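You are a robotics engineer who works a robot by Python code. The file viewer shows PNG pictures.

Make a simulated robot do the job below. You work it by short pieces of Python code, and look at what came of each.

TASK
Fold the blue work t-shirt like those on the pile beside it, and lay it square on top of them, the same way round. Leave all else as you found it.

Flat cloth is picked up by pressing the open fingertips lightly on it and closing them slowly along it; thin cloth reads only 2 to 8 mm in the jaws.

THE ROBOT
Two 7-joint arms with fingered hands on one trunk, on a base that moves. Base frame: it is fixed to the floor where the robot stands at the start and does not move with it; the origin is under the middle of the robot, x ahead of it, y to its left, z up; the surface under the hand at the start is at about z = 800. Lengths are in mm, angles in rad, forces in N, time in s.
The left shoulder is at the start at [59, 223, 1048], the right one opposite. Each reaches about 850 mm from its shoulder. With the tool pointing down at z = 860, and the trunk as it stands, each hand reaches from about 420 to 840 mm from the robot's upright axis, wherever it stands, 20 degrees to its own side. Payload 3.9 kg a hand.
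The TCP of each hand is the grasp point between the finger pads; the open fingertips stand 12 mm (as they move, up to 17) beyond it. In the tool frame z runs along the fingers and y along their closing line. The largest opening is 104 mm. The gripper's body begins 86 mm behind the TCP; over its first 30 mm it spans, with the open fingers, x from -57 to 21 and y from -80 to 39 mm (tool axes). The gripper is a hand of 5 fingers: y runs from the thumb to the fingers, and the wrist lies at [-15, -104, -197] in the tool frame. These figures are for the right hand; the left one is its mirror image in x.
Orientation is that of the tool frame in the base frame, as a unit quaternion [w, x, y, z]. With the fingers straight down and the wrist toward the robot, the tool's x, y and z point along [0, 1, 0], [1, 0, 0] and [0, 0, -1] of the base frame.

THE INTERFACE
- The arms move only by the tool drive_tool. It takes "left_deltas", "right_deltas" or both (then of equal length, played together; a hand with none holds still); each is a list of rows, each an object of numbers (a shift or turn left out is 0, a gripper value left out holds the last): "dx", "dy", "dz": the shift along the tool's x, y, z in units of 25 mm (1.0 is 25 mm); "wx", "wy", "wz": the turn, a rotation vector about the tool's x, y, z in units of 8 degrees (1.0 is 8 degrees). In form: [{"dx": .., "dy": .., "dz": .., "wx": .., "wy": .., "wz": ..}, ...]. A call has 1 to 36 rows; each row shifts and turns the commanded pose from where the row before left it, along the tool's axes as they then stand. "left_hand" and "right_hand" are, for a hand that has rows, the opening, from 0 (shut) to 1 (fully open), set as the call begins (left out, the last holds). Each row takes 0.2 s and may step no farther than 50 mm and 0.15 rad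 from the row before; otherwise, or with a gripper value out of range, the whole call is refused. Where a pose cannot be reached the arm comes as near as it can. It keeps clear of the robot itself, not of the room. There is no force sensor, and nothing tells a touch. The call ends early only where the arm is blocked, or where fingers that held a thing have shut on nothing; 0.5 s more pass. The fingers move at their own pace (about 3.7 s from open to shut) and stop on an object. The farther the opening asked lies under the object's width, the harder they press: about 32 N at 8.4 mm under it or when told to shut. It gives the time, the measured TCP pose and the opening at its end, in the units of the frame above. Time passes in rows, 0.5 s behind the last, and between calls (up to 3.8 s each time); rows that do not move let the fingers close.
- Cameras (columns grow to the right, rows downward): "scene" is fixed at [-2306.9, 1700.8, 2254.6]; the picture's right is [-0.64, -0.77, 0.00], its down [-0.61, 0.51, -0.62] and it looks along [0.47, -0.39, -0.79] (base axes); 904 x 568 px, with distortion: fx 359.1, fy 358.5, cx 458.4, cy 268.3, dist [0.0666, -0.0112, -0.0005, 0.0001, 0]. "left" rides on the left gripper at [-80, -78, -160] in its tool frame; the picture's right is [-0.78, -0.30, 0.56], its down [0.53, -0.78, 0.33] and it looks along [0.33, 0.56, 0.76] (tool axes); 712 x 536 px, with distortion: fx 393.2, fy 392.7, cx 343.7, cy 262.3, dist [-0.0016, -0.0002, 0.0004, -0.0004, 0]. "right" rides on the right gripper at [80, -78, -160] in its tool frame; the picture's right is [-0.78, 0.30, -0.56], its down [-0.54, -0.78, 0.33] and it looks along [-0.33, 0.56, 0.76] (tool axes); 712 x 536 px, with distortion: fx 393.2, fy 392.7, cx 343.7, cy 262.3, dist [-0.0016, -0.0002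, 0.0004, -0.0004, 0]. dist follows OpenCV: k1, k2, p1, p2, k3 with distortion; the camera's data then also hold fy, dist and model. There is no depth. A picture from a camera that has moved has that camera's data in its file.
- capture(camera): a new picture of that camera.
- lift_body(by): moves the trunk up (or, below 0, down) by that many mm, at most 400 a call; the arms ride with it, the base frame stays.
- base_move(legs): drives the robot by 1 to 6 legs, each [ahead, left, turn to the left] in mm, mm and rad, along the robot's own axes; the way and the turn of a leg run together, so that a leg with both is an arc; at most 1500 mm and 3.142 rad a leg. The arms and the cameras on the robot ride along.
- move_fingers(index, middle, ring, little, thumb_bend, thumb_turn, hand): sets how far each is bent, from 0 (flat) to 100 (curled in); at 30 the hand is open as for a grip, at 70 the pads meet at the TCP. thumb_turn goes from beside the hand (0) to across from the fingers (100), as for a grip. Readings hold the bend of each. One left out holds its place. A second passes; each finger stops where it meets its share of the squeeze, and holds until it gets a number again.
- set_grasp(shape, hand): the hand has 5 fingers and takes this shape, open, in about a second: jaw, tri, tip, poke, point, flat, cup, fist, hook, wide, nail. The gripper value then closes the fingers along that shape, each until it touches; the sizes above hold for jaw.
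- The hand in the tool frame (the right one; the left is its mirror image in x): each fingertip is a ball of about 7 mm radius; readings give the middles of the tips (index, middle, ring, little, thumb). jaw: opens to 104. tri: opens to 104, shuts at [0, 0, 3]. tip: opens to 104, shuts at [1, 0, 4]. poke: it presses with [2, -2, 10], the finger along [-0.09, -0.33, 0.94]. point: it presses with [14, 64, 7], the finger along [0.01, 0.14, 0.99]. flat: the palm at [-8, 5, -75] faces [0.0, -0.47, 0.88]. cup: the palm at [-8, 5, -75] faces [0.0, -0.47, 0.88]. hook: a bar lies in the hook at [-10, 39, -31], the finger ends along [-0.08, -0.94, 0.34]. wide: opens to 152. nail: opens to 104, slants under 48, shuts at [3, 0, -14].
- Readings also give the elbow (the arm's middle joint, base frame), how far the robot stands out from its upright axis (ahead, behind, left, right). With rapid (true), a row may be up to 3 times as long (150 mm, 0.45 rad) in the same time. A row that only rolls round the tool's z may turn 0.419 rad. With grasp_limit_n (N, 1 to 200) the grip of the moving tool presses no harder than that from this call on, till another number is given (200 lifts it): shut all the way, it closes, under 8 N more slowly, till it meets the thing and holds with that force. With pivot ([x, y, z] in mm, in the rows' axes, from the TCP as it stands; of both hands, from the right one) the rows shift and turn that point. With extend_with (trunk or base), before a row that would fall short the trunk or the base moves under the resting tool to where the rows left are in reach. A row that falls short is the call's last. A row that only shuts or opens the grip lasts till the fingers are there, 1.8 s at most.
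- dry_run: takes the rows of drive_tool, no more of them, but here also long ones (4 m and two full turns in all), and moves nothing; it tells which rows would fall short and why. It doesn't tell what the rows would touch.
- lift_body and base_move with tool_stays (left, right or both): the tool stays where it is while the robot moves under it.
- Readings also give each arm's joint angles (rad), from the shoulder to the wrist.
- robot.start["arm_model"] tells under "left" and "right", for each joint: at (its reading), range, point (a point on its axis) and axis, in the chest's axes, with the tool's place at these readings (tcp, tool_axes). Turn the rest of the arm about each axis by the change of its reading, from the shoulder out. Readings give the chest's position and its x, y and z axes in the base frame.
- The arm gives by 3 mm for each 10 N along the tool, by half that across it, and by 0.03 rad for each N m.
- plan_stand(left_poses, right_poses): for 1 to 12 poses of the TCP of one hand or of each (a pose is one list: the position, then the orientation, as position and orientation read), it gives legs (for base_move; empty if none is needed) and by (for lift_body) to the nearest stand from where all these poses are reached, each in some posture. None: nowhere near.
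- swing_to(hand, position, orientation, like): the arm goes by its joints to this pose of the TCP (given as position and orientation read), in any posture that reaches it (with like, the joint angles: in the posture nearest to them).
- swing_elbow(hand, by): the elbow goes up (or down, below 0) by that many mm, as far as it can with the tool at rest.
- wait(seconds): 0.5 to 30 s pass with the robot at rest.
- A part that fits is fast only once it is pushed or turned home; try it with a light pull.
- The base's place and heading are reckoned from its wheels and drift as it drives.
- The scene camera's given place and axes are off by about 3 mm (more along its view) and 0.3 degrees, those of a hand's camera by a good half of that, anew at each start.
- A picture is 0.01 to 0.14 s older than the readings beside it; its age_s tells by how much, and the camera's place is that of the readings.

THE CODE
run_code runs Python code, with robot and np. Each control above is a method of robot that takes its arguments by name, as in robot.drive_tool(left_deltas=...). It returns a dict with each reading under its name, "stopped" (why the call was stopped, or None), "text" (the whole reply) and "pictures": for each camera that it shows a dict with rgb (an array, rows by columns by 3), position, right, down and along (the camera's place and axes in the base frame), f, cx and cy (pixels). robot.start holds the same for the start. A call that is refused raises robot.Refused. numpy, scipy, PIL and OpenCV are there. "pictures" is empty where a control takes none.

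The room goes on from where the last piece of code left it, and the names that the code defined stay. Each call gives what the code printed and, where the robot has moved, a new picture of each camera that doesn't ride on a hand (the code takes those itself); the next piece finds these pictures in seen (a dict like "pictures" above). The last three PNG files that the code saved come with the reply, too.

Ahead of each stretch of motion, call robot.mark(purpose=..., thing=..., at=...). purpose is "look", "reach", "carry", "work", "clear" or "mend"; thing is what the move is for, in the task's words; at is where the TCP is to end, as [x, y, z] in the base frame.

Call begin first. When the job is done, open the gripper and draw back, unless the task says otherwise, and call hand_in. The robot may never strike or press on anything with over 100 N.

Request:
begin()

```text
The code runs in /workdir/runs/start0.
time_s: 0.0
left_position: [470.1, 380.5, 968.5]
left_orientation: [0.0, 0.707, 0.707, -0.001]
left_finger_gap: 103.7
left_shape: jaw
left_bend: [30.0, 30.0, 30.0, 30.0, 30.0, 97.0]
left_fingertips: [[-5.5, 57.8, 3.1], [11.1, 59.0, 3.9], [29.1, 60.3, 0.2], [43.2, 56.5, -19.0], [-0.3, -59.5, 2.2]]
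left_joint angles: [0.986, 1.134, -0.182, 2.018, 1.18, -1.756, 0.489]
left_elbow: [175.1, 518.0, 965.0]
right_position: [505.7, -110.9, 966.0]
right_orientation: [-0.001, 0.707, 0.707, -0.001]
right_finger_gap: 103.7
right_shape: jaw
right_bend: [30.0, 30.0, 30.0, 30.0, 30.0, 97.0]
right_fingertips: [[6.8, 58.1, 1.9], [-11.3, 59.4, 4.5], [-26.9, 58.4, 0.1], [-43.3, 56.5, -18.7], [0.1, -59.1, 2.4]]
right_joint angles: [1.824, 0.658, -1.276, 2.007, -1.998, 1.688, -1.883]
right_elbow: [328.0, -408.0, 1076.0]
trunk travel left (down, up): [-173.0, 219.0]
robot x, y, heading: [-0.1, -0.5, 0.002]
stands out: [580.0, 420.0, 600.0, 480.0]
chest position: [21.1, 1.1, 1054.4]
chest axes: [[0.9852, -0.0002, -0.1715], [0.0, 1.0, -0.001], [0.1715, 0.001, 0.9852]]
at 0 s; pictures: scene
```

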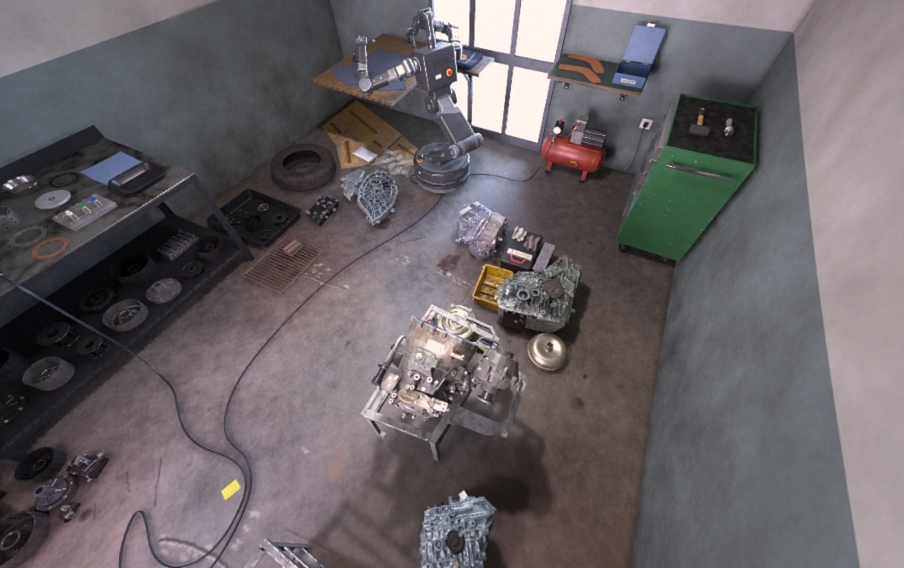

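```python
from PIL import Image
import cv2, json
print(robot.start.keys())
print(robot.start['arm_model'])
P={}
for c in ['scene','left','right']:
    r=robot.capture(camera=c)
    p=r['pictures'][c]; P[c]=p
    print(c,{k:v for k,v in p.items() if k!='rgb'})
im=Image.fromarray(P['scene']['rgb']).crop((290,0,530,160)).resize((1440,960),Image.LANCZOS); im.save('s.png')
Image.fromarray(P['left']['rgb']).save('l.png');Image.fromarray(P['right']['rgb']).save('r.png')
```

```text
dict_keys(['stopped', 'text', 'time_s', 'left_position', 'left_orientation', 'left_finger_gap', 'left_shape', 'left_bend', 'left_fingertips', 'left_joint angles', 'left_elbow', 'right_position', 'right_orientation', 'right_finger_gap', 'right_shape', 'right_bend', 'right_fingertips', 'right_joint angles', 'right_elbow', 'trunk travel left (down, up)', 'robot x, y, heading', 'stands out', 'chest position', 'chest axes', 'pictures', 'arm_model'])
{'left': {'at': [0.98576, 1.13377, -0.18221, 2.01847, 1.18002, -1.75615, 0.48939], 'range': [[-1.15192, 2.96706], [-0.40143, 2.56563], [-2.56563, 2.56563], [0.03491, 2.51327], [-2.86234, 2.86234], [-2.00713, 2.00713], [-3.00197, 3.00197]], 'point': [[38.1, 152.4, 0.6], [38.1, 222.0, 0.6], [72.8, 311.0, -22.2], [167.3, 517.3, -60.8], [224.0, 488.3, 14.7], [318.4, 393.3, 170.8], [358.5, 393.3, 133.2]], 'axis': [[0.0002, -1.0, -0.001], [0.5508, -0.0008, 0.8347], [-0.3531, -0.9063, 0.2322], [0.6439, -0.4155, -0.6424], [-0.459, 0.462, -0.7589], [-0.3207, -0.8827, -0.3434], [-0.7298, -0.0008, 0.6836]], 'slides': [False, False, False, False, False, False, False], 'tcp': [455.1, 378.4, -5.6], 'tool_axes': [[-0.0008, 1.0, 0.0004], [0.9852, 0.0007, 0.1714], [0.1714, 0.0005, -0.9852]]}, 'right': {'at': [1.82404, 0.65747, -1.27636, 2.00765, -1.99823, 1.68861, -1.88373],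 'range': [[-1.15192, 2.96706], [-0.40143, 2.56563], [-2.56563, 2.56563], [0.03491, 2.51327], [-2.86234, 2.86234], [-2.00713, 2.00713], [-3.00197, 3.00197]], 'point': [[38.2, -154.6, 0.2], [38.2, -224.1, 0.2], [113.4, -284.2, 19.7], [299.0, -409.2, 74.0], [328.8, -322.5, 110.7], [354.0, -128.3, 173.3], [394.1, -128.2, 135.8]], 'axis': [[0.0002, -1.0, -0.001], [0.2523, 0.001, -0.9677], [0.766, -0.6112, 0.199], [-0.413, -0.2307, 0.881], [0.1222, 0.9446, 0.3046], [-0.6501, 0.3081, -0.6946], [0.7304, 0.0014, -0.683]], 'slides': [False, False, False, False, False, False, False], 'tcp': [490.8, -113.0, -3.0], 'tool_axes': [[-0.0008, 1.0, 0.0012], [0.985, 0.0006, 0.1723], [0.1723, 0.0013, -0.985]]}}
scene {'position': array([-2306.9,  1700.8,  2254.6]), 'right': array([-0.6405, -0.7679,  0.    ]), 'down': array([-0.6055,  0.505 , -0.6151]), 'along': array([ 0.4724, -0.394 , -0.7885]), 'f': 359.1, 'cx': 458.4, 'cy': 268.3, 'fy': 358.5, 'dist': array([ 0.0666, -0.0112, -0.0005,  0.0001,  0.    ]), 'model': 'radial', 'age_s': 0.106}
left {'position': array([ 393.5,  300.3, 1128.3]), 'right': array([-0.2976, -0.776 , -0.556 ]), 'down': array([-0.7775,  0.535 , -0.3305]), 'along': array([ 0.554 ,  0.334 , -0.7626]), 'f': 393.2, 'cx': 343.7, 'cy': 262.3, 'fy': 392.7, 'dist': array([-0.0016, -0.0002,  0.0004, -0.0004,  0.    ]), 'model': 'radial', 'age_s': 0.11}
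right {'position': array([ 428.4,  -30.1, 1126.2]), 'right': array([ 0.2968, -0.7765,  0.5559]), 'down': array([-0.7775, -0.5345, -0.3314]), 'along': array([ 0.5545, -0.3338, -0.7624]), 'f': 393.2, 'cx': 343.7, 'cy': 262.3, 'fy': 392.7, 'dist': array([-0.0016, -0.0002,  0.0004, -0.0004,  0.    ]), 'model': 'radial', 'age_s': 0.102}
at 0 s; pictures: s.png, l.png, r.png
```

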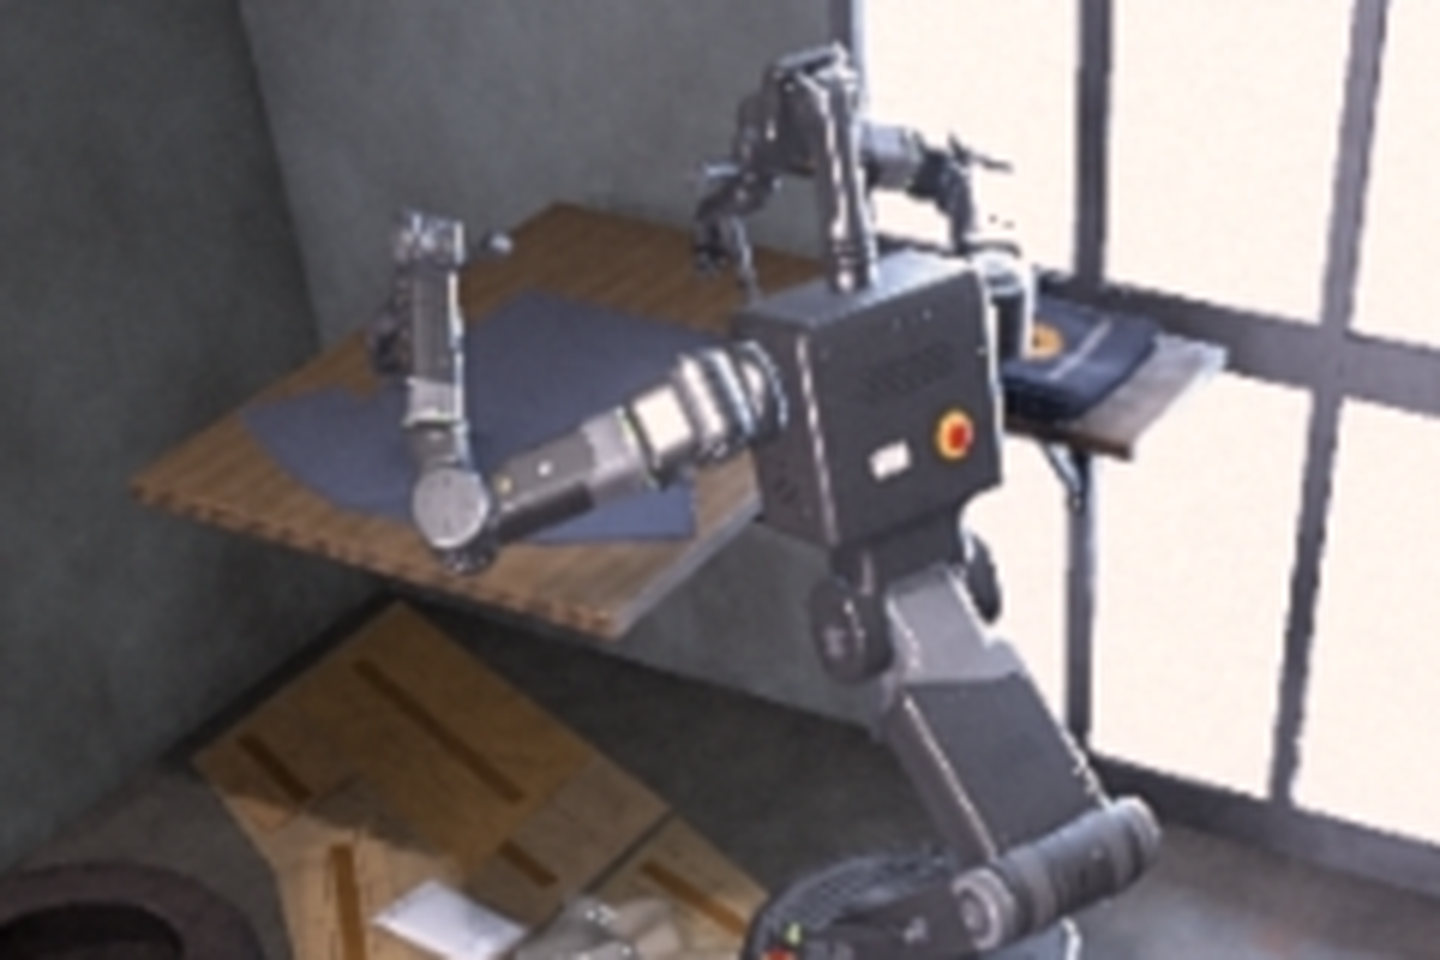

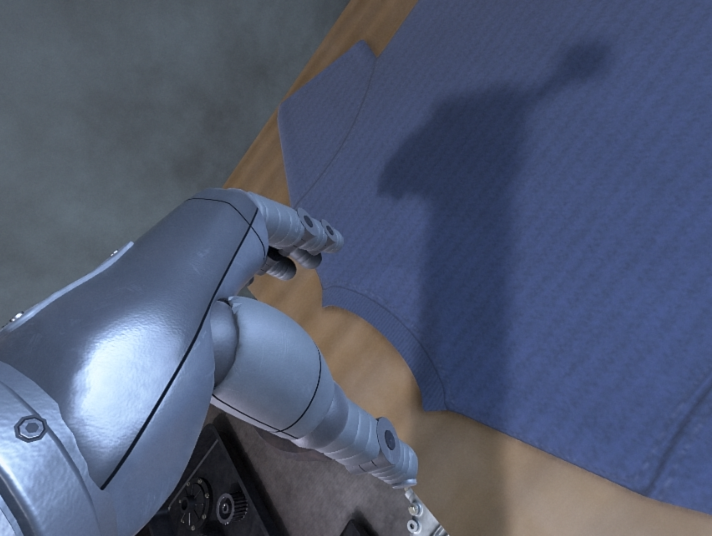

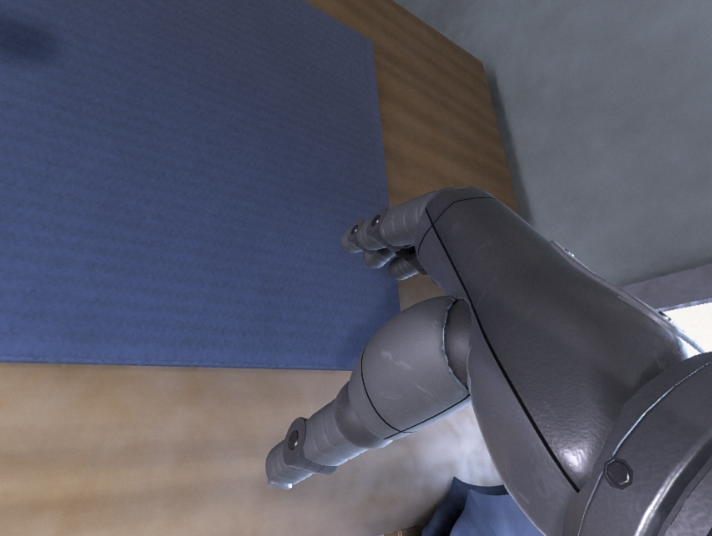

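```python
from scipy.spatial.transform import Rotation as Rot
def proj(p,X):
    X=np.asarray(X,float); d=X-p['position']
    x=d@p['right'];y=d@p['down'];z=d@p['along']
    zz=np.where(z>1,z,np.nan)
    x=x/zz;y=y/zz
    k1,k2,p1,p2,k3=p['dist']; r2=x*x+y*y
    s=1+k1*r2+k2*r2*r2
    xd=x*s+2*p1*x*y+p2*(r2+2*x*x); yd=y*s+p1*(r2+2*y*y)+2*p2*x*y
    u=p['f']*xd+p['cx']; v=p['fy']*yd+p['cy']
    u=np.where(r2<3,u,np.nan)
    return np.stack([u,v],-1)
def ray(p,uv):
    K=np.array([[p['f'],0,p['cx']],[0,p['fy'],p['cy']],[0,0,1]])
    n=cv2.undistortPoints(np.array([[uv]],float),K,np.array(p['dist']))[0,0]
    d=p['right']*n[0]+p['down']*n[1]+p['along']; return d/np.linalg.norm(d)
def bp(p,uv,z=800):
    d=ray(p,uv); return p['position']+d*(z-p['position'][2])/d[2]
def tri(obs):
    A=np.zeros((3,3));b=np.zeros(3)
    for p,uv in obs:
        d=ray(p,uv);M=np.eye(3)-np.outer(d,d);A+=M;b+=M@p['position']
    X=np.linalg.solve(A,b)
    return X,[np.round(proj(p,X)-uv,1) for p,uv in obs]
def ortho(p,z=800,xr=(100,1200),yr=(-850,750),s=0.8,grid=100,gain=1.0):
    # up = +x, left=+y
    H=int((xr[1]-xr[0])*s);W=int((yr[1]-yr[0])*s)
    xs=xr[1]-(np.arange(H)+.5)/s; ys=yr[1]-(np.arange(W)+.5)/s
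    X=np.stack(np.broadcast_arrays(xs[:,None],ys[None,:],z),-1)
    uv=np.nan_to_num(proj(p,X),nan=-10).astype(np.float32)
    im=cv2.remap(p['rgb'],uv[...,0],uv[...,1],cv2.INTER_CUBIC)
    im=np.clip(im*gain,0,255).astype(np.uint8)
    if grid:
        ov=im.copy()
        for x in range(int(np.ceil(xr[0]/grid)*grid),xr[1],grid):
            r=int((xr[1]-x)*s); cv2.line(ov,(0,r),(W,r),(255,255,0),1); cv2.putText(im,str(x),(2,r-2),0,.4,(255,255,0),1);cv2.putText(ov,str(x),(2,r-2),0,.4,(255,255,0),1)
        for y in range(int(np.ceil(yr[0]/grid)*grid),yr[1],grid):
            c=int((yr[1]-y)*s); cv2.line(ov,(c,0),(c,H),(255,255,0),1); cv2.putText(im,str(y),(c+2,12),0,.4,(255,255,0),1);cv2.putText(ov,str(y),(c+2,12),0,.4,(255,255,0),1)
        im=cv2.addWeighted(im,.75,ov,.25,0)
    return im
def sv(im,n): Image.fromarray(im).save(n)
for c in P: sv(ortho(P[c],gain=1.3),'o_'+c+'.png')
```

```text
at 0 s; pictures: o_scene.png, o_left.png, o_right.png
```

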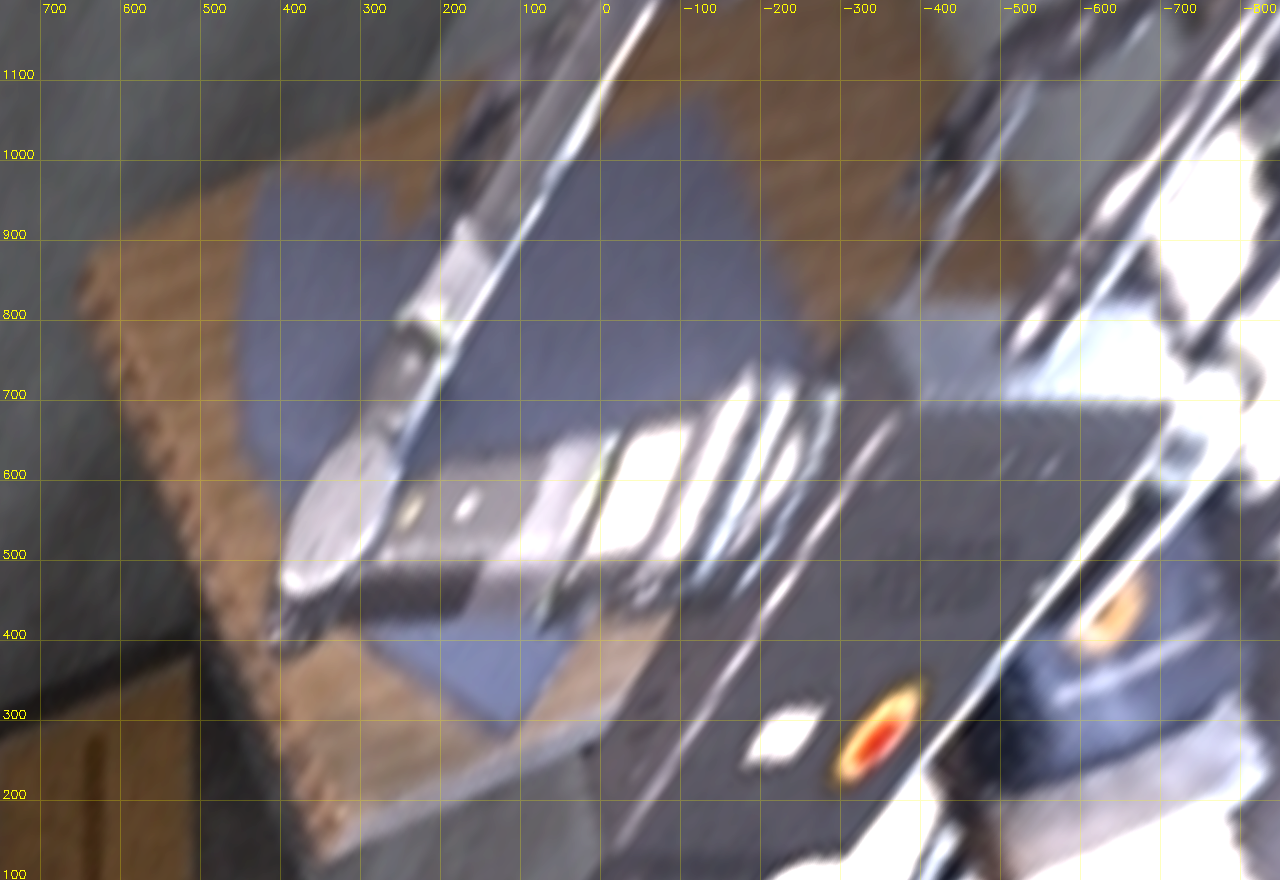

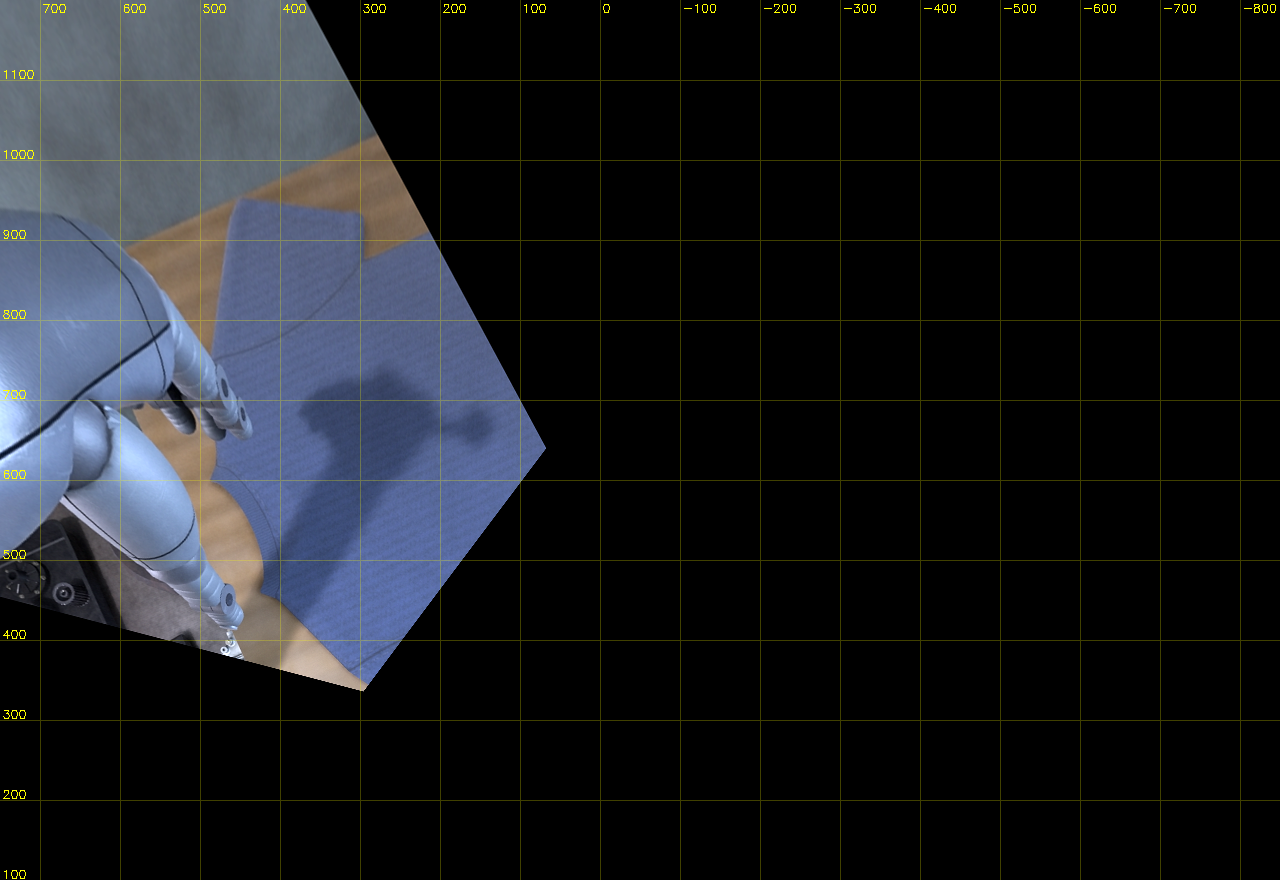

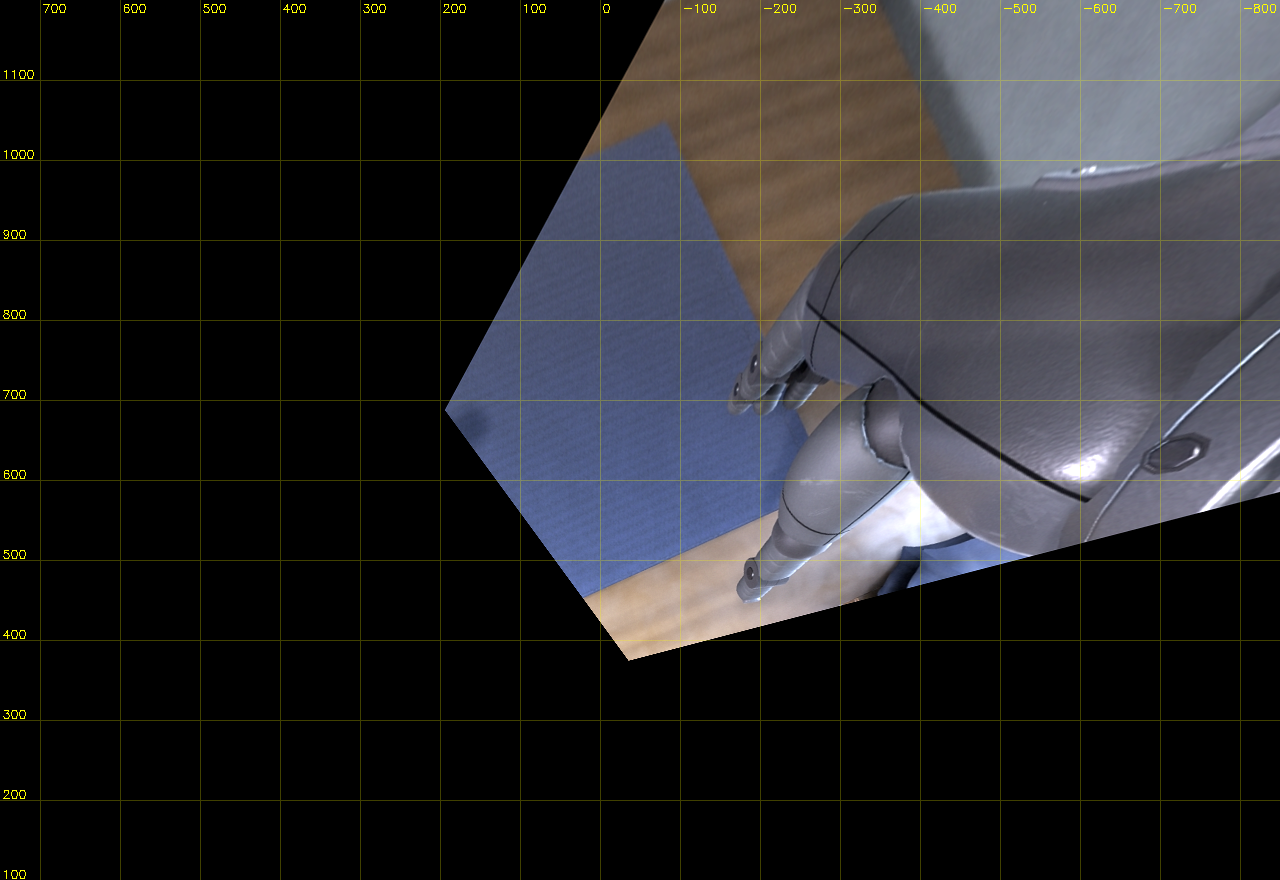

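```python
R0=np.array([[0,1,0],[1,0,0],[0,0,-1.]]).T
def Rz(d): return Rot.from_euler('z',d,degrees=True).as_matrix()
def Ry(d): return Rot.from_euler('y',d,degrees=True).as_matrix()
def Rx(d): return Rot.from_euler('x',d,degrees=True).as_matrix()
def ori(yaw=0,pitch=0,roll=0):
    # pitch>0: fingers point outward (away from wrist), roll>0: fingers lean to the left
    return Rz(yaw)@Ry(-pitch)@Rx(roll)@R0
def q2R(q): return Rot.from_quat([q[1],q[2],q[3],q[0]]).as_matrix()
def R2q(R):
    q=Rot.from_matrix(R).as_quat(); return [float(q[3]),float(q[0]),float(q[1]),float(q[2])]
S=dict(robot.start)
CMD={h:(np.array(S[h+'_position'],float),q2R(S[h+'_orientation'])) for h in('left','right')}
def upd(r,sync=False):
    global S
    for k,v in r.items():
        if k not in('pictures',): S[k]=v
    if sync:
        for h in('left','right'): CMD[h]=(np.array(S[h+'_position'],float),q2R(S[h+'_orientation']))
def show(r=None):
    r=r or S
    print('stopped:',r.get('stopped'),'t',r.get('time_s'))
    for h in('left','right'):
        if h+'_position' in r:
            R=q2R(r[h+'_orientation'])
            print(h,r[h+'_position'],'err',np.round(np.array(r[h+'_position'])-CMD[h][0],1),'rot err',np.round(np.degrees(Rot.from_matrix(R@CMD[h][1].T).as_rotvec()),1),'gap',r[h+'_finger_gap'],'q',r[h+'_joint angles'],'elb',r[h+'_elbow'])
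    print('base',r.get('robot x, y, heading'),'chest',r.get('chest position'),r.get('trunk travel left (down, up)'),r.get('stands out'))
def rows_from(start,poses):
    p,R=start; out=[]
    for p2,R2 in poses:
        d=R.T@(np.asarray(p2)-p)/25; w=np.degrees(Rot.from_matrix(R.T@R2).as_rotvec())/8
        out.append(dict(dx=float(d[0]),dy=float(d[1]),dz=float(d[2]),wx=float(w[0]),wy=float(w[1]),wz=float(w[2])))
        p,R=np.asarray(p2,float),R2
    return out
def slerp(Ra,Rb,t): return Ra@Rot.from_rotvec(t*Rot.from_matrix(Ra.T@Rb).as_rotvec()).as_matrix()
def line(a,b,n): return [(a[0]+(np.asarray(b[0])-a[0])*t,slerp(a[1],b[1],t)) for t in np.arange(1,n+1)/n]
def nrows(a,b,step=40,ang=0.12):
    return int(max(1,np.ceil(np.linalg.norm(np.asarray(b[0])-a[0])/step),np.ceil(Rot.from_matrix(a[1].T@b[1]).magnitude()/ang)))
def drive(left=None,right=None,**kw):
    a={}
    if left is not None: a['left_deltas']=rows_from(CMD['left'],left)
    if right is not None: a['right_deltas']=rows_from(CMD['right'],right)
    r=robot.drive_tool(**a,**kw)
    if left is not None: CMD['left']=(np.asarray(left[-1][0],float),left[-1][1])
    if right is not None: CMD['right']=(np.asarray(right[-1][0],float),right[-1][1])
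    upd(r); return r
def dry(left=None,right=None):
    a={}
    if left is not None: a['left_deltas']=rows_from(CMD['left'],left)
    if right is not None: a['right_deltas']=rows_from(CMD['right'],right)
    return robot.dry_run(**a)['text']
CAMT={'left':(np.array([-80,-78,-160.]),np.array([[-0.78,-0.30,0.56],[0.53,-0.78,0.33],[0.33,0.56,0.76]]))}
for h in('left','right'):
    p=P[h];R=CMD[h][1]
    CAMT[h]=(R.T@(p['position']-CMD[h][0]),np.array([R.T@p[k] for k in('right','down','along')]))
def vcam(h,pose):
    p=dict(P[h]);o,A=CAMT[h];R=pose[1]
    p['position']=np.asarray(pose[0])+R@o;p['right'],p['down'],p['along']=[R@a for a in A];return p
def cap(c):
    return robot.capture(camera=c)['pictures'][c]
pile=np.array([[210,-460,850],[330,-770,850],[560,-680,850],[450,-380,850]])
for pos,o in [((380,-480,1120),(-60,-15,0)),((400,-450,1120),(-80,-10,0)),((380,-560,1130),(-45,-20,10)),((350,-600,1130),(-30,-15,10)),((330,-520,1150),(-50,-10,0))]:
    pose=(np.array(pos,float),ori(*o))
    print(pos,o,np.round(proj(vcam('right',pose),pile)).tolist())
    print(dry(right=line(CMD['right'],pose,nrows(CMD['right'],pose))))
```

```text
(380, -480, 1120) (-60, -15, 0) [[285.0, 466.0], [423.0, 249.0], [298.0, 120.0], [96.0, 318.0]]
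right hand would fall short: row 11 (row 11: joint 1, 6 at its end (1 is at the shoulder); short by 33.0 mm and 0.087 rad; another posture of the arm reaches the last pose; with extend_with the robot looks for a place from which the rows are in reach)
right fingertips at the last pose, as now bent (base frame): [[412.0, -526.0, 1103.0], [397.0, -535.0, 1101.0], [383.0, -545.0, 1105.0], [372.0, -555.0, 1124.0], [350.0, -431.0, 1134.0]]
(400, -450, 1120) (-80, -10, 0) [[344.0, 435.0], [395.0, 199.0], [238.0, 114.0], [125.0, 373.0]]
right hand would fall short: row 12 (row 12: joint 1, 6 at its end (1 is at the shoulder); short by 32.0 mm and 0.105 rad; another posture of the arm reaches the last pose; with extend_with the robot looks for a place from which the rows are in reach)
right fingertips at the last pose, as now bent (base frame): [[415.0, -506.0, 1108.0], [398.0, -510.0, 1107.0], [381.0, -513.0, 1110.0], [367.0, -517.0, 1129.0], [389.0, -394.0, 1129.0]]
(380, -560, 1130) (-45, -20, 10) [[230.0, 508.0], [436.0, 307.0], [319.0, 159.0], [82.0, 319.0]]
every row is in reach
right fingertips at the last pose, as now bent (base frame): [[421.0, -594.0, 1109.0], [410.0, -606.0, 1105.0], [397.0, -618.0, 1106.0], [387.0, -634.0, 1122.0], [339.0, -521.0, 1149.0]]
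(350, -600, 1130) (-30, -15, 10) [[122.0, 506.0], [397.0, 348.0], [315.0, 176.0], [36.0, 264.0]]
every row is in reach
right fingertips at the last pose, as now bent (base frame): [[400.0, -623.0, 1114.0], [392.0, -638.0, 1110.0], [383.0, -653.0, 1110.0], [376.0, -670.0, 1126.0], [299.0, -572.0, 1144.0]]
(330, -520, 1150) (-50, -10, 0) [[192.0, 476.0], [375.0, 278.0], [267.0, 139.0], [21.0, 285.0]]
right hand would fall short: row 11, 12, 13 (row 11: joint 1, 6 at its end (1 is at the shoulder); short by 26.0 mm and 0.052 rad; another posture of the arm reaches the last pose; with extend_with the robot looks for a place from which the rows are in reach)
right fingertips at the last pose, as now bent (base frame): [[369.0, -561.0, 1137.0], [357.0, -572.0, 1136.0], [344.0, -584.0, 1140.0], [334.0, -594.0, 1159.0], [291.0, -476.0, 1159.0]]
at 0 s; pictures: scene
```

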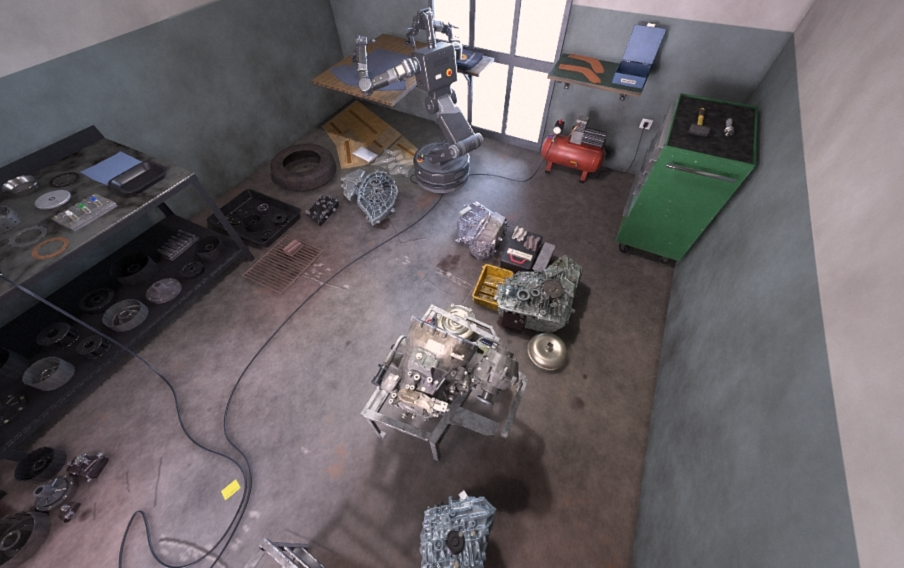

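```python
AM=robot.start['arm_model']
def fk(h,q,chest=None):
    m=AM[h]; R=np.eye(3); t=np.zeros(3); pts=[];axs=[]
    for i in range(7):
        a=np.array(m['axis'][i]);a=a/np.linalg.norm(a);p=np.array(m['point'][i])
        pts.append(R@p+t);axs.append(R@a)
        Ri=cv2.Rodrigues(a*(q[i]-m['at'][i]))[0]
        t=R@(p-Ri@p)+t; R=R@Ri
    tp=R@np.array(m['tcp'])+t; TR=R@np.array(m['tool_axes']).T
    cp,cR=chest if chest is not None else (np.array(S['chest position']),np.array(S['chest axes']).T)
    return cp+cR@tp,cR@TR,cp+np.array(pts)@cR.T,np.array(axs)@cR.T
for h in('left','right'):
    a=fk(h,S[h+'_joint angles']);print(a[0],S[h+'_position']);print(np.round(a[2]))
TH=22.0
def uv_(X): X=np.asarray(X,float); return X@Rz(TH)
for pos,o in [((370,-490,1100),(-45,-15,10)),((350,-500,1110),(-45,-15,15)),((360,-490,1100),(-50,-20,10)),((340,-510,1110),(-40,-15,15)),((330,-520,1100),(-35,-10,10))]:
    pose=(np.array(pos,float),ori(*o))
    print(pos,o,np.round(proj(vcam('right',pose),pile)).tolist(),uv_(pos))
    print(dry(right=line(CMD['right'],pose,nrows(CMD['right'],pose))))
```

```text
[468.57414484 379.60971823 970.63454345] [470.1, 380.5, 968.5]
[[  59.  153. 1048.]
 [  59.  223. 1048.]
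 [  89.  312. 1020.]
 [ 175.  518.  965.]
 [ 244.  489. 1030.]
 [ 364.  395. 1168.]
 [ 397.  395. 1124.]]
[ 504.35329353 -112.12053483  967.53594643] [505.7, -110.9, 966.0]
[[  59. -154. 1048.]
 [  59. -223. 1048.]
 [ 136. -283. 1055.]
 [ 328. -408. 1076.]
 [ 364. -322. 1107.]
 [ 400. -127. 1165.]
 [ 433. -127. 1121.]]
(370, -490, 1100) (-45, -15, 10) [[287.0, 506.0], [477.0, 298.0], [360.0, 152.0], [134.0, 306.0]] [ 159.50079542 -592.9245283  1100.        ]
every row is in reach
right fingertips at the last pose, as now bent (base frame): [[413.0, -526.0, 1084.0], [401.0, -538.0, 1080.0], [389.0, -550.0, 1081.0], [378.0, -565.0, 1097.0], [328.0, -450.0, 1114.0]]
(350, -500, 1110) (-45, -15, 15) [[293.0, 497.0], [481.0, 288.0], [355.0, 150.0], [141.0, 305.0]] [ 137.21105239 -594.70423498 1110.        ]
right hand would fall short: row 12 (row 12: joint 1, 6 at its end (1 is at the shoulder); short by 17.0 mm and 0.035 rad; another posture of the arm reaches the last pose; with extend_with the robot looks for a place from which the rows are in reach)
right fingertips at the last pose, as now bent (base frame): [[393.0, -536.0, 1094.0], [381.0, -547.0, 1089.0], [369.0, -559.0, 1088.0], [356.0, -574.0, 1102.0], [308.0, -460.0, 1124.0]]
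(360, -490, 1100) (-50, -20, 10) [[303.0, 467.0], [481.0, 257.0], [354.0, 114.0], [138.0, 289.0]] [ 150.22895687 -589.17846237 1100.        ]
right hand would fall short: row 11 (row 11: joint 1, 6 at its end (1 is at the shoulder); short by 21.0 mm and 0.052 rad; another posture of the arm reaches the last pose; with extend_with the robot looks for a place from which the rows are in reach)
right fingertips at the last pose, as now bent (base frame): [[399.0, -528.0, 1079.0], [386.0, -538.0, 1075.0], [373.0, -550.0, 1076.0], [361.0, -564.0, 1092.0], [323.0, -448.0, 1119.0]]
(340, -510, 1110) (-40, -15, 15) [[268.0, 492.0], [478.0, 300.0], [363.0, 153.0], [135.0, 287.0]] [ 124.19314791 -600.23000759 1110.        ]
right hand would fall short: row 12 (row 12: joint 1, 6 at its end (1 is at the shoulder); short by 25.0 mm and 0.052 rad; another posture of the arm reaches the last pose; with extend_with the robot looks for a place from which the rows are in reach)
right fingertips at the last pose, as now bent (base frame): [[386.0, -542.0, 1094.0], [375.0, -554.0, 1089.0], [364.0, -567.0, 1088.0], [353.0, -583.0, 1103.0], [295.0, -474.0, 1124.0]]
(330, -520, 1100) (-35, -10, 10) [[210.0, 506.0], [448.0, 325.0], [350.0, 167.0], [95.0, 268.0]] [ 111.17524343 -605.7557802  1100.        ]
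every row is in reach
right fingertips at the last pose, as now bent (base frame): [[379.0, -548.0, 1089.0], [370.0, -562.0, 1085.0], [360.0, -577.0, 1086.0], [350.0, -592.0, 1102.0], [281.0, -487.0, 1109.0]]
at 0 s; pictures: scene
```

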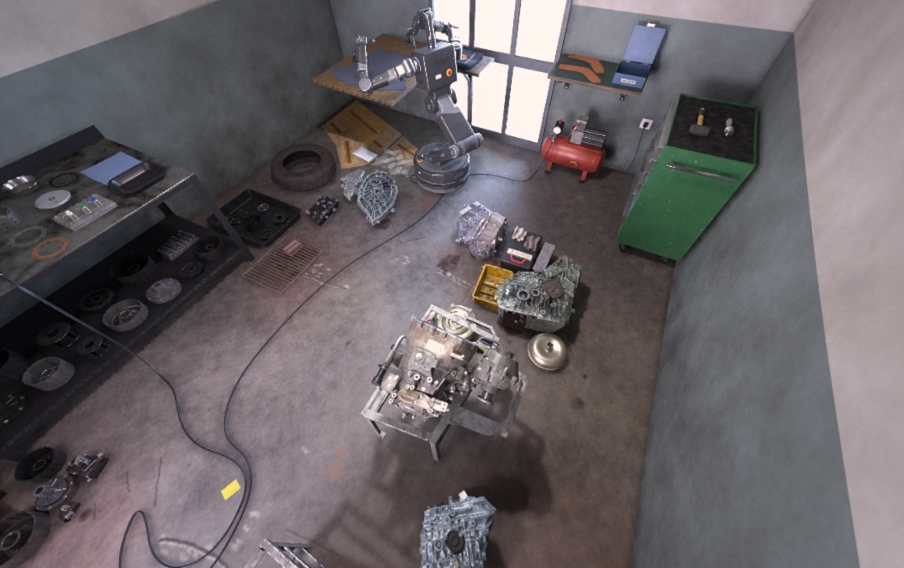

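```python
w1=(np.array([400,-360,1060.]),ori(-45,-8,5)); w2=(np.array([370,-490,1100.]),ori(-45,-15,10))
path=line(CMD['right'],w1,8)
print(dry(right=path+line(w1,w2,4)))
print(np.round(proj(vcam('right',w1),pile)))
```

```text
every row is in reach
right fingertips at the last pose, as now bent (base frame): [[413.0, -526.0, 1084.0], [401.0, -537.0, 1080.0], [389.0, -550.0, 1081.0], [378.0, -564.0, 1097.0], [329.0, -450.0, 1114.0]]
[[393. 507.]
 [530. 308.]
 [429. 170.]
 [247. 304.]]
at 0 s; pictures: scene
```

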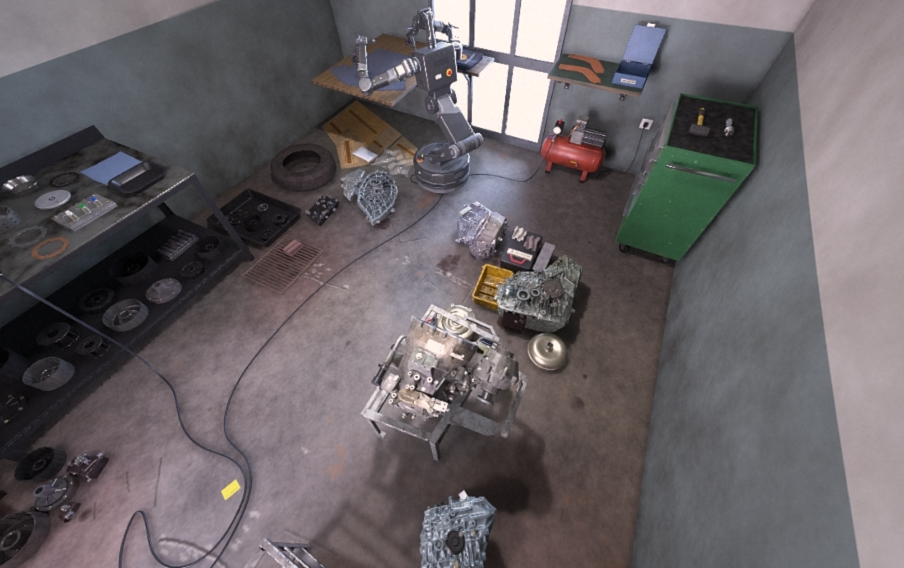

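```python
w1=(np.array([390,-380,1060.]),ori(-58,-5,5))
path=line(CMD['right'],w1,9)
t=dry(right=path);print(t)
if 'every row' in t:
    robot.mark(purpose='look',thing='pile of folded t-shirts',at=w1[0].tolist())
    r=drive(right=path);show()
    A1=cap('right'); sv(cv2.resize(A1['rgb'],None,fx=2,fy=2,interpolation=cv2.INTER_CUBIC),'a1.png')
```

```text
every row is in reach
right fingertips at the last pose, as now bent (base frame): [[425.0, -427.0, 1053.0], [411.0, -436.0, 1051.0], [396.0, -446.0, 1053.0], [382.0, -454.0, 1071.0], [358.0, -331.0, 1064.0]]
stopped: None t 3.1
left [470.0, 379.5, 969.2] err [-0.1 -1.   0.7] rot err [0. 0. 0.] gap 103.7 q [0.984, 1.133, -0.187, 2.014, 1.178, -1.752, 0.489] elb [176.0, 518.0, 966.0]
right [389.3, -382.0, 1061.5] err [-0.7 -2.   1.5] rot err [0.2 0.  0.2] gap 103.7 q [2.677, 1.272, -1.841, 2.089, -1.618, 2.011, -1.459] elb [130.0, -531.0, 1138.0]
base [-0.1, -0.5, 0.002] chest [19.7, 0.1, 1055.4] [-173.0, 219.0] [550.0, 420.0, 600.0, 600.0]
at 3 s; pictures: scene, a1.png
```

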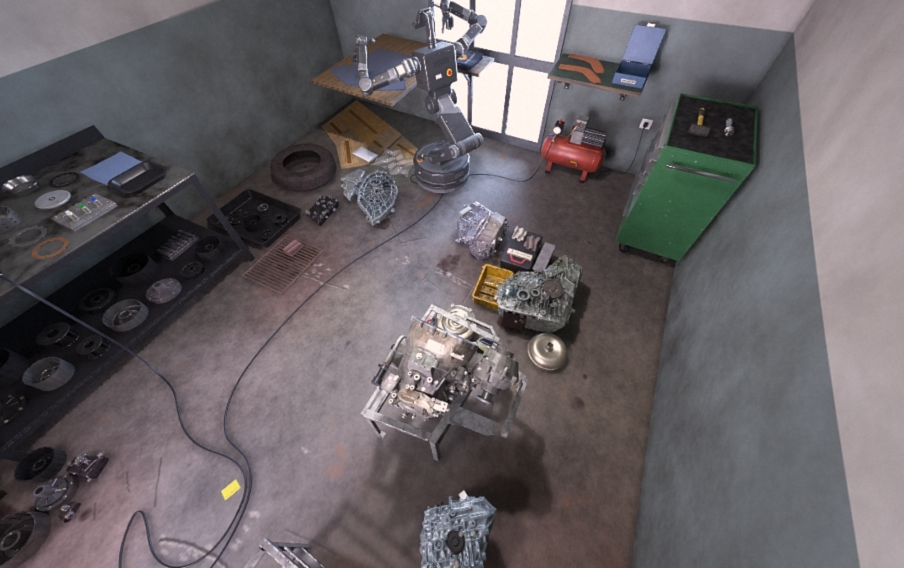

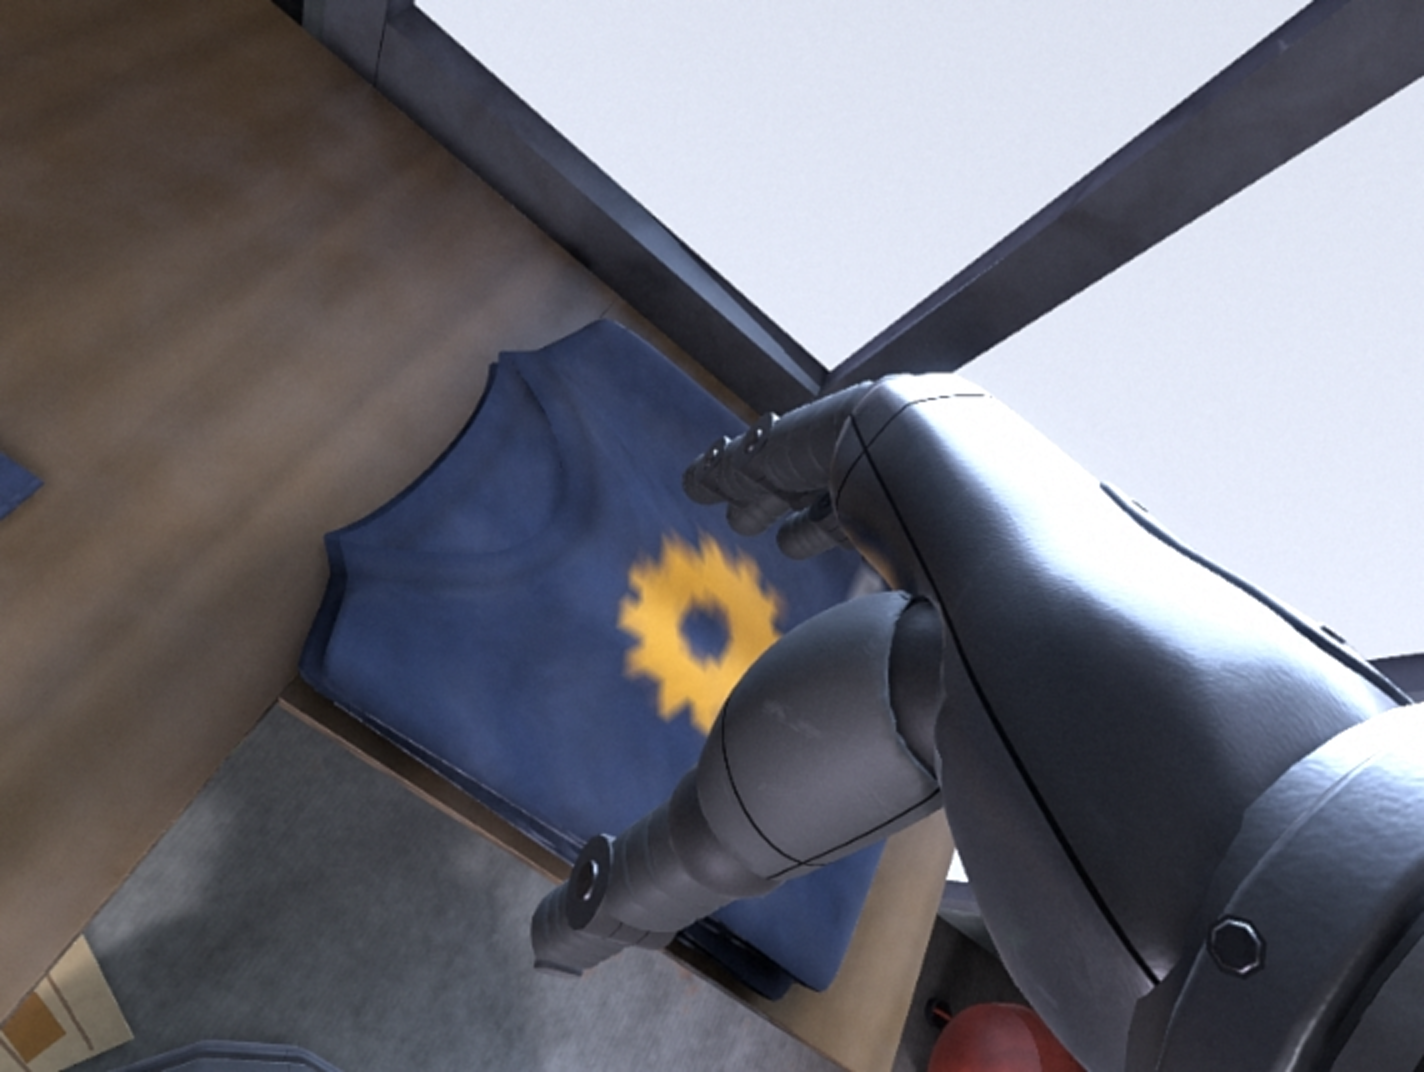

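```python
def T(u,v,z=800.): return Rz(TH)@np.array([u,v,z],float)
def tcam(p):
    q=dict(p)
    for k in('position','right','down','along'): q[k]=uv_(p[k])
    return q
def tortho(p,z=800,ur=(-200,1150),vr=(-900,400),s=0.8,**k): return ortho(tcam(p),z,ur,vr,s,**k)
sv(tortho(A1,z=830,ur=(-200,500),vr=(-900,-300),s=1.5,grid=50,gain=1.3),'a1o.png')
for uv in [(301,160),(249,176),(163,267),(150,335),(412,496),(392,497),(139,349),(308,148),(21,242)]:
    print(uv,np.round(uv_(bp(A1,uv,800))),np.round(uv_(bp(A1,uv,830))))
pile=np.array([T(-70,-490,830),T(-70,-770,830),T(290,-770,830),T(290,-490,830)])
for pos,o in [((250,-500,1060),(-70,-5,0)),((230,-520,1060),(-60,0,0)),((250,-520,1080),(-75,0,0)),((220,-540,1060),(-55,0,0)),((280,-500,1070),(-85,0,0))]:
    pose=(np.array(pos,float),ori(*o))
    print(pos,o,np.round(proj(vcam('right',pose),pile)).tolist(),uv_(pos))
    print(dry(right=line(CMD['right'],pose,nrows(CMD['right'],pose))))
```

```text
(301, 160) [ 310. -778.  800.] [ 308. -754.  830.]
(249, 176) [ 343. -703.  800.] [ 338. -684.  830.]
(163, 267) [ 338. -547.  800.] [ 334. -539.  830.]
(150, 335) [ 301. -486.  800.] [ 299. -482.  830.]
(412, 496) [ -46. -511.  800.] [ -24. -505.  830.]
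(392, 497) [ -21. -497.  800.] [  -1. -492.  830.]
(139, 349) [ 300. -470.  800.] [ 298. -467.  830.]
(308, 148) [ 315. -802.  800.] [ 312. -776.  830.]
(21, 242) [ 444. -486.  800.] [ 432. -482.  830.]
(250, -500, 1060) (-70, -5, 0) [[287.0, 476.0], [368.0, 247.0], [92.0, 61.0], [-170.0, 305.0]] [  44.49266693 -557.24357564 1060.        ]
right hand would fall short: row 1, 2, 3, 4, 5 (row 1: joint 1, 6 at its end (1 is at the shoulder); short by 9.0 mm and 0.017 rad; another posture of the arm reaches the last pose; with extend_with the robot looks for a place from which the rows are in reach)
right fingertips at the last pose, as now bent (base frame): [[274.0, -553.0, 1052.0], [259.0, -560.0, 1051.0], [243.0, -566.0, 1055.0], [228.0, -571.0, 1074.0], [229.0, -446.0, 1063.0]]
(230, -520, 1060) (-60, 0, 0) [[231.0, 519.0], [354.0, 285.0], [111.0, 75.0], [-219.0, 254.0]] [  18.45685797 -568.29512086 1060.        ]
right hand would fall short: row 1, 2, 3, 4, 5, 6 (row 1: joint 1, 6 at its end (1 is at the shoulder); short by 5.0 mm and 0.0 rad; another posture of the arm reaches the last pose; with extend_with the robot looks for a place from which the rows are in reach)
right fingertips at the last pose, as now bent (base frame): [[263.0, -568.0, 1057.0], [249.0, -578.0, 1056.0], [234.0, -586.0, 1060.0], [220.0, -592.0, 1079.0], [199.0, -470.0, 1058.0]]
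(250, -520, 1080) (-75, 0, 0) [[268.0, 508.0], [330.0, 265.0], [26.0, 105.0], [-257.0, 396.0]] [  37.00053507 -575.78725273 1080.        ]
right hand would fall short: row 1, 2, 3, 4, 5 (row 1: joint 1, 6 at its end (1 is at the shoulder); short by 12.0 mm and 0.017 rad; another posture of the arm reaches the last pose; with extend_with the robot looks for a place from which the rows are in reach)
right fingertips at the last pose, as now bent (base frame): [[270.0, -576.0, 1077.0], [253.0, -581.0, 1076.0], [237.0, -586.0, 1080.0], [222.0, -588.0, 1099.0], [233.0, -464.0, 1078.0]]
(220, -540, 1060) (-55, 0, 0) [[192.0, 532.0], [347.0, 297.0], [118.0, 72.0], [-238.0, 219.0]] [   1.69288756 -583.09273202 1060.        ]
right hand would fall short: row 1, 2, 3, 4, 5, 6 (row 1: joint 1, 6 at its end (1 is at the shoulder); short by 6.0 mm and 0.0 rad; another posture of the arm reaches the last pose; with extend_with the robot looks for a place from which the rows are in reach)
right fingertips at the last pose, as now bent (base frame): [[257.0, -585.0, 1057.0], [244.0, -596.0, 1056.0], [230.0, -606.0, 1060.0], [216.0, -613.0, 1079.0], [185.0, -493.0, 1058.0]]
(280, -500, 1070) (-85, 0, 0) [[321.0, 480.0], [338.0, 244.0], [7.0, 123.0], [-192.0, 470.0]] [  72.30818257 -568.48177344 1070.        ]
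right hand would fall short: row 1, 2, 3, 4, 5 (row 1: joint 1, 6 at its end (1 is at the shoulder); short by 8.0 mm and 0.017 rad; another posture of the arm reaches the last pose; with extend_with the robot looks for a place from which the rows are in reach)
right fingertips at the last pose, as now bent (base frame): [[290.0, -559.0, 1067.0], [273.0, -561.0, 1066.0], [256.0, -562.0, 1070.0], [241.0, -562.0, 1089.0], [274.0, -443.0, 1068.0]]
at 3 s; pictures: scene, a1o.png
```

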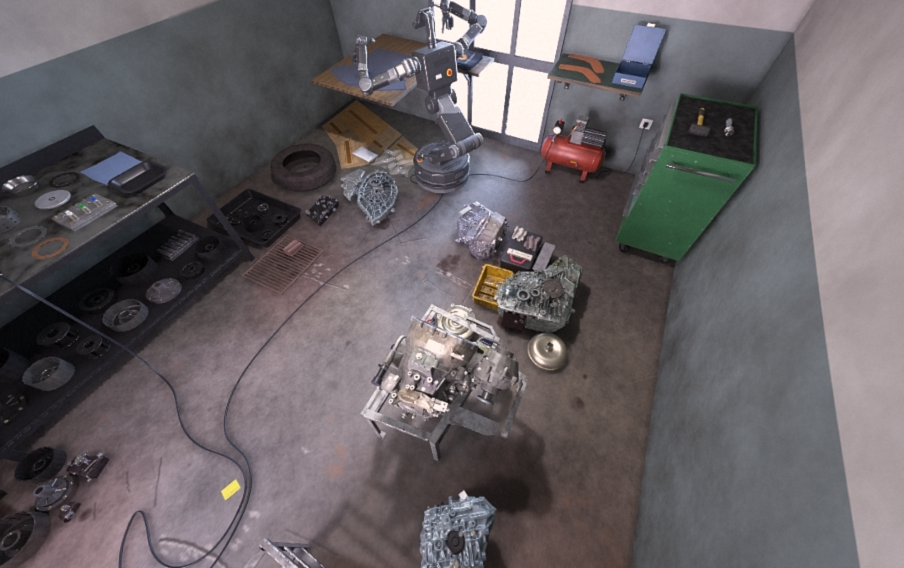

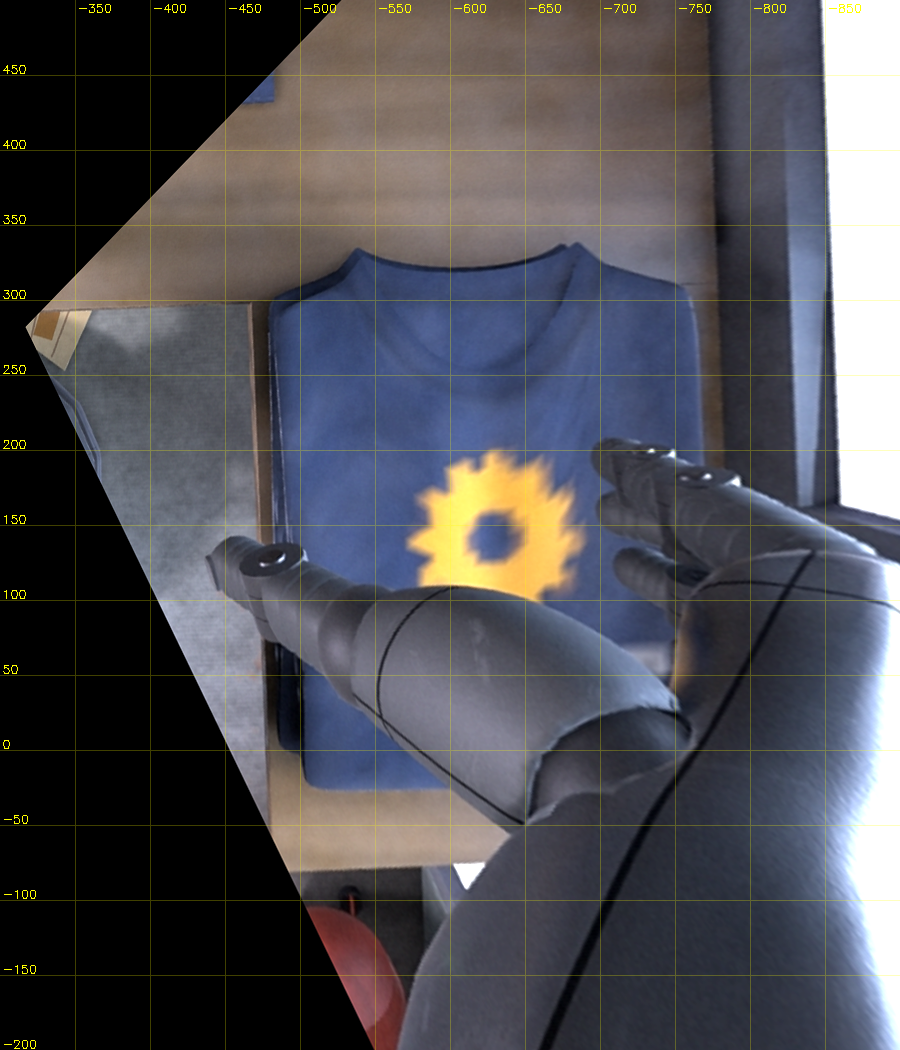

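```python
def zoom(p,box,k=4,gamma=1.0,grid=20):
    im=p['rgb'] if isinstance(p,dict) else p
    x0,y0,x1,y1=box
    c=cv2.resize(im[y0:y1,x0:x1],None,fx=k,fy=k,interpolation=cv2.INTER_CUBIC)
    c=(255*(c/255.)**gamma).astype(np.uint8).copy()
    if grid:
        for x in range(-(-x0//grid)*grid,x1,grid):
            X=int((x-x0+.5)*k);cv2.line(c,(X,0),(X,8),(255,255,0),1);cv2.putText(c,str(x),(X+2,20),0,.4,(255,255,0),1)
        for y in range(-(-y0//grid)*grid,y1,grid):
            Y=int((y-y0+.5)*k);cv2.line(c,(0,Y),(8,Y),(255,255,0),1);cv2.putText(c,str(y),(10,Y+4),0,.4,(255,255,0),1)
    return c
sv(zoom(P['right'],(380,450,560,536),7,0.6),'z1.png')
sv(zoom(A1,(120,230,450,536),4,0.5),'z2.png')
sv(zoom(seen['scene'],(430,30,510,90),14,0.7,10),'z3.png')
```

```text
at 3 s; pictures: z1.png, z2.png, z3.png
```

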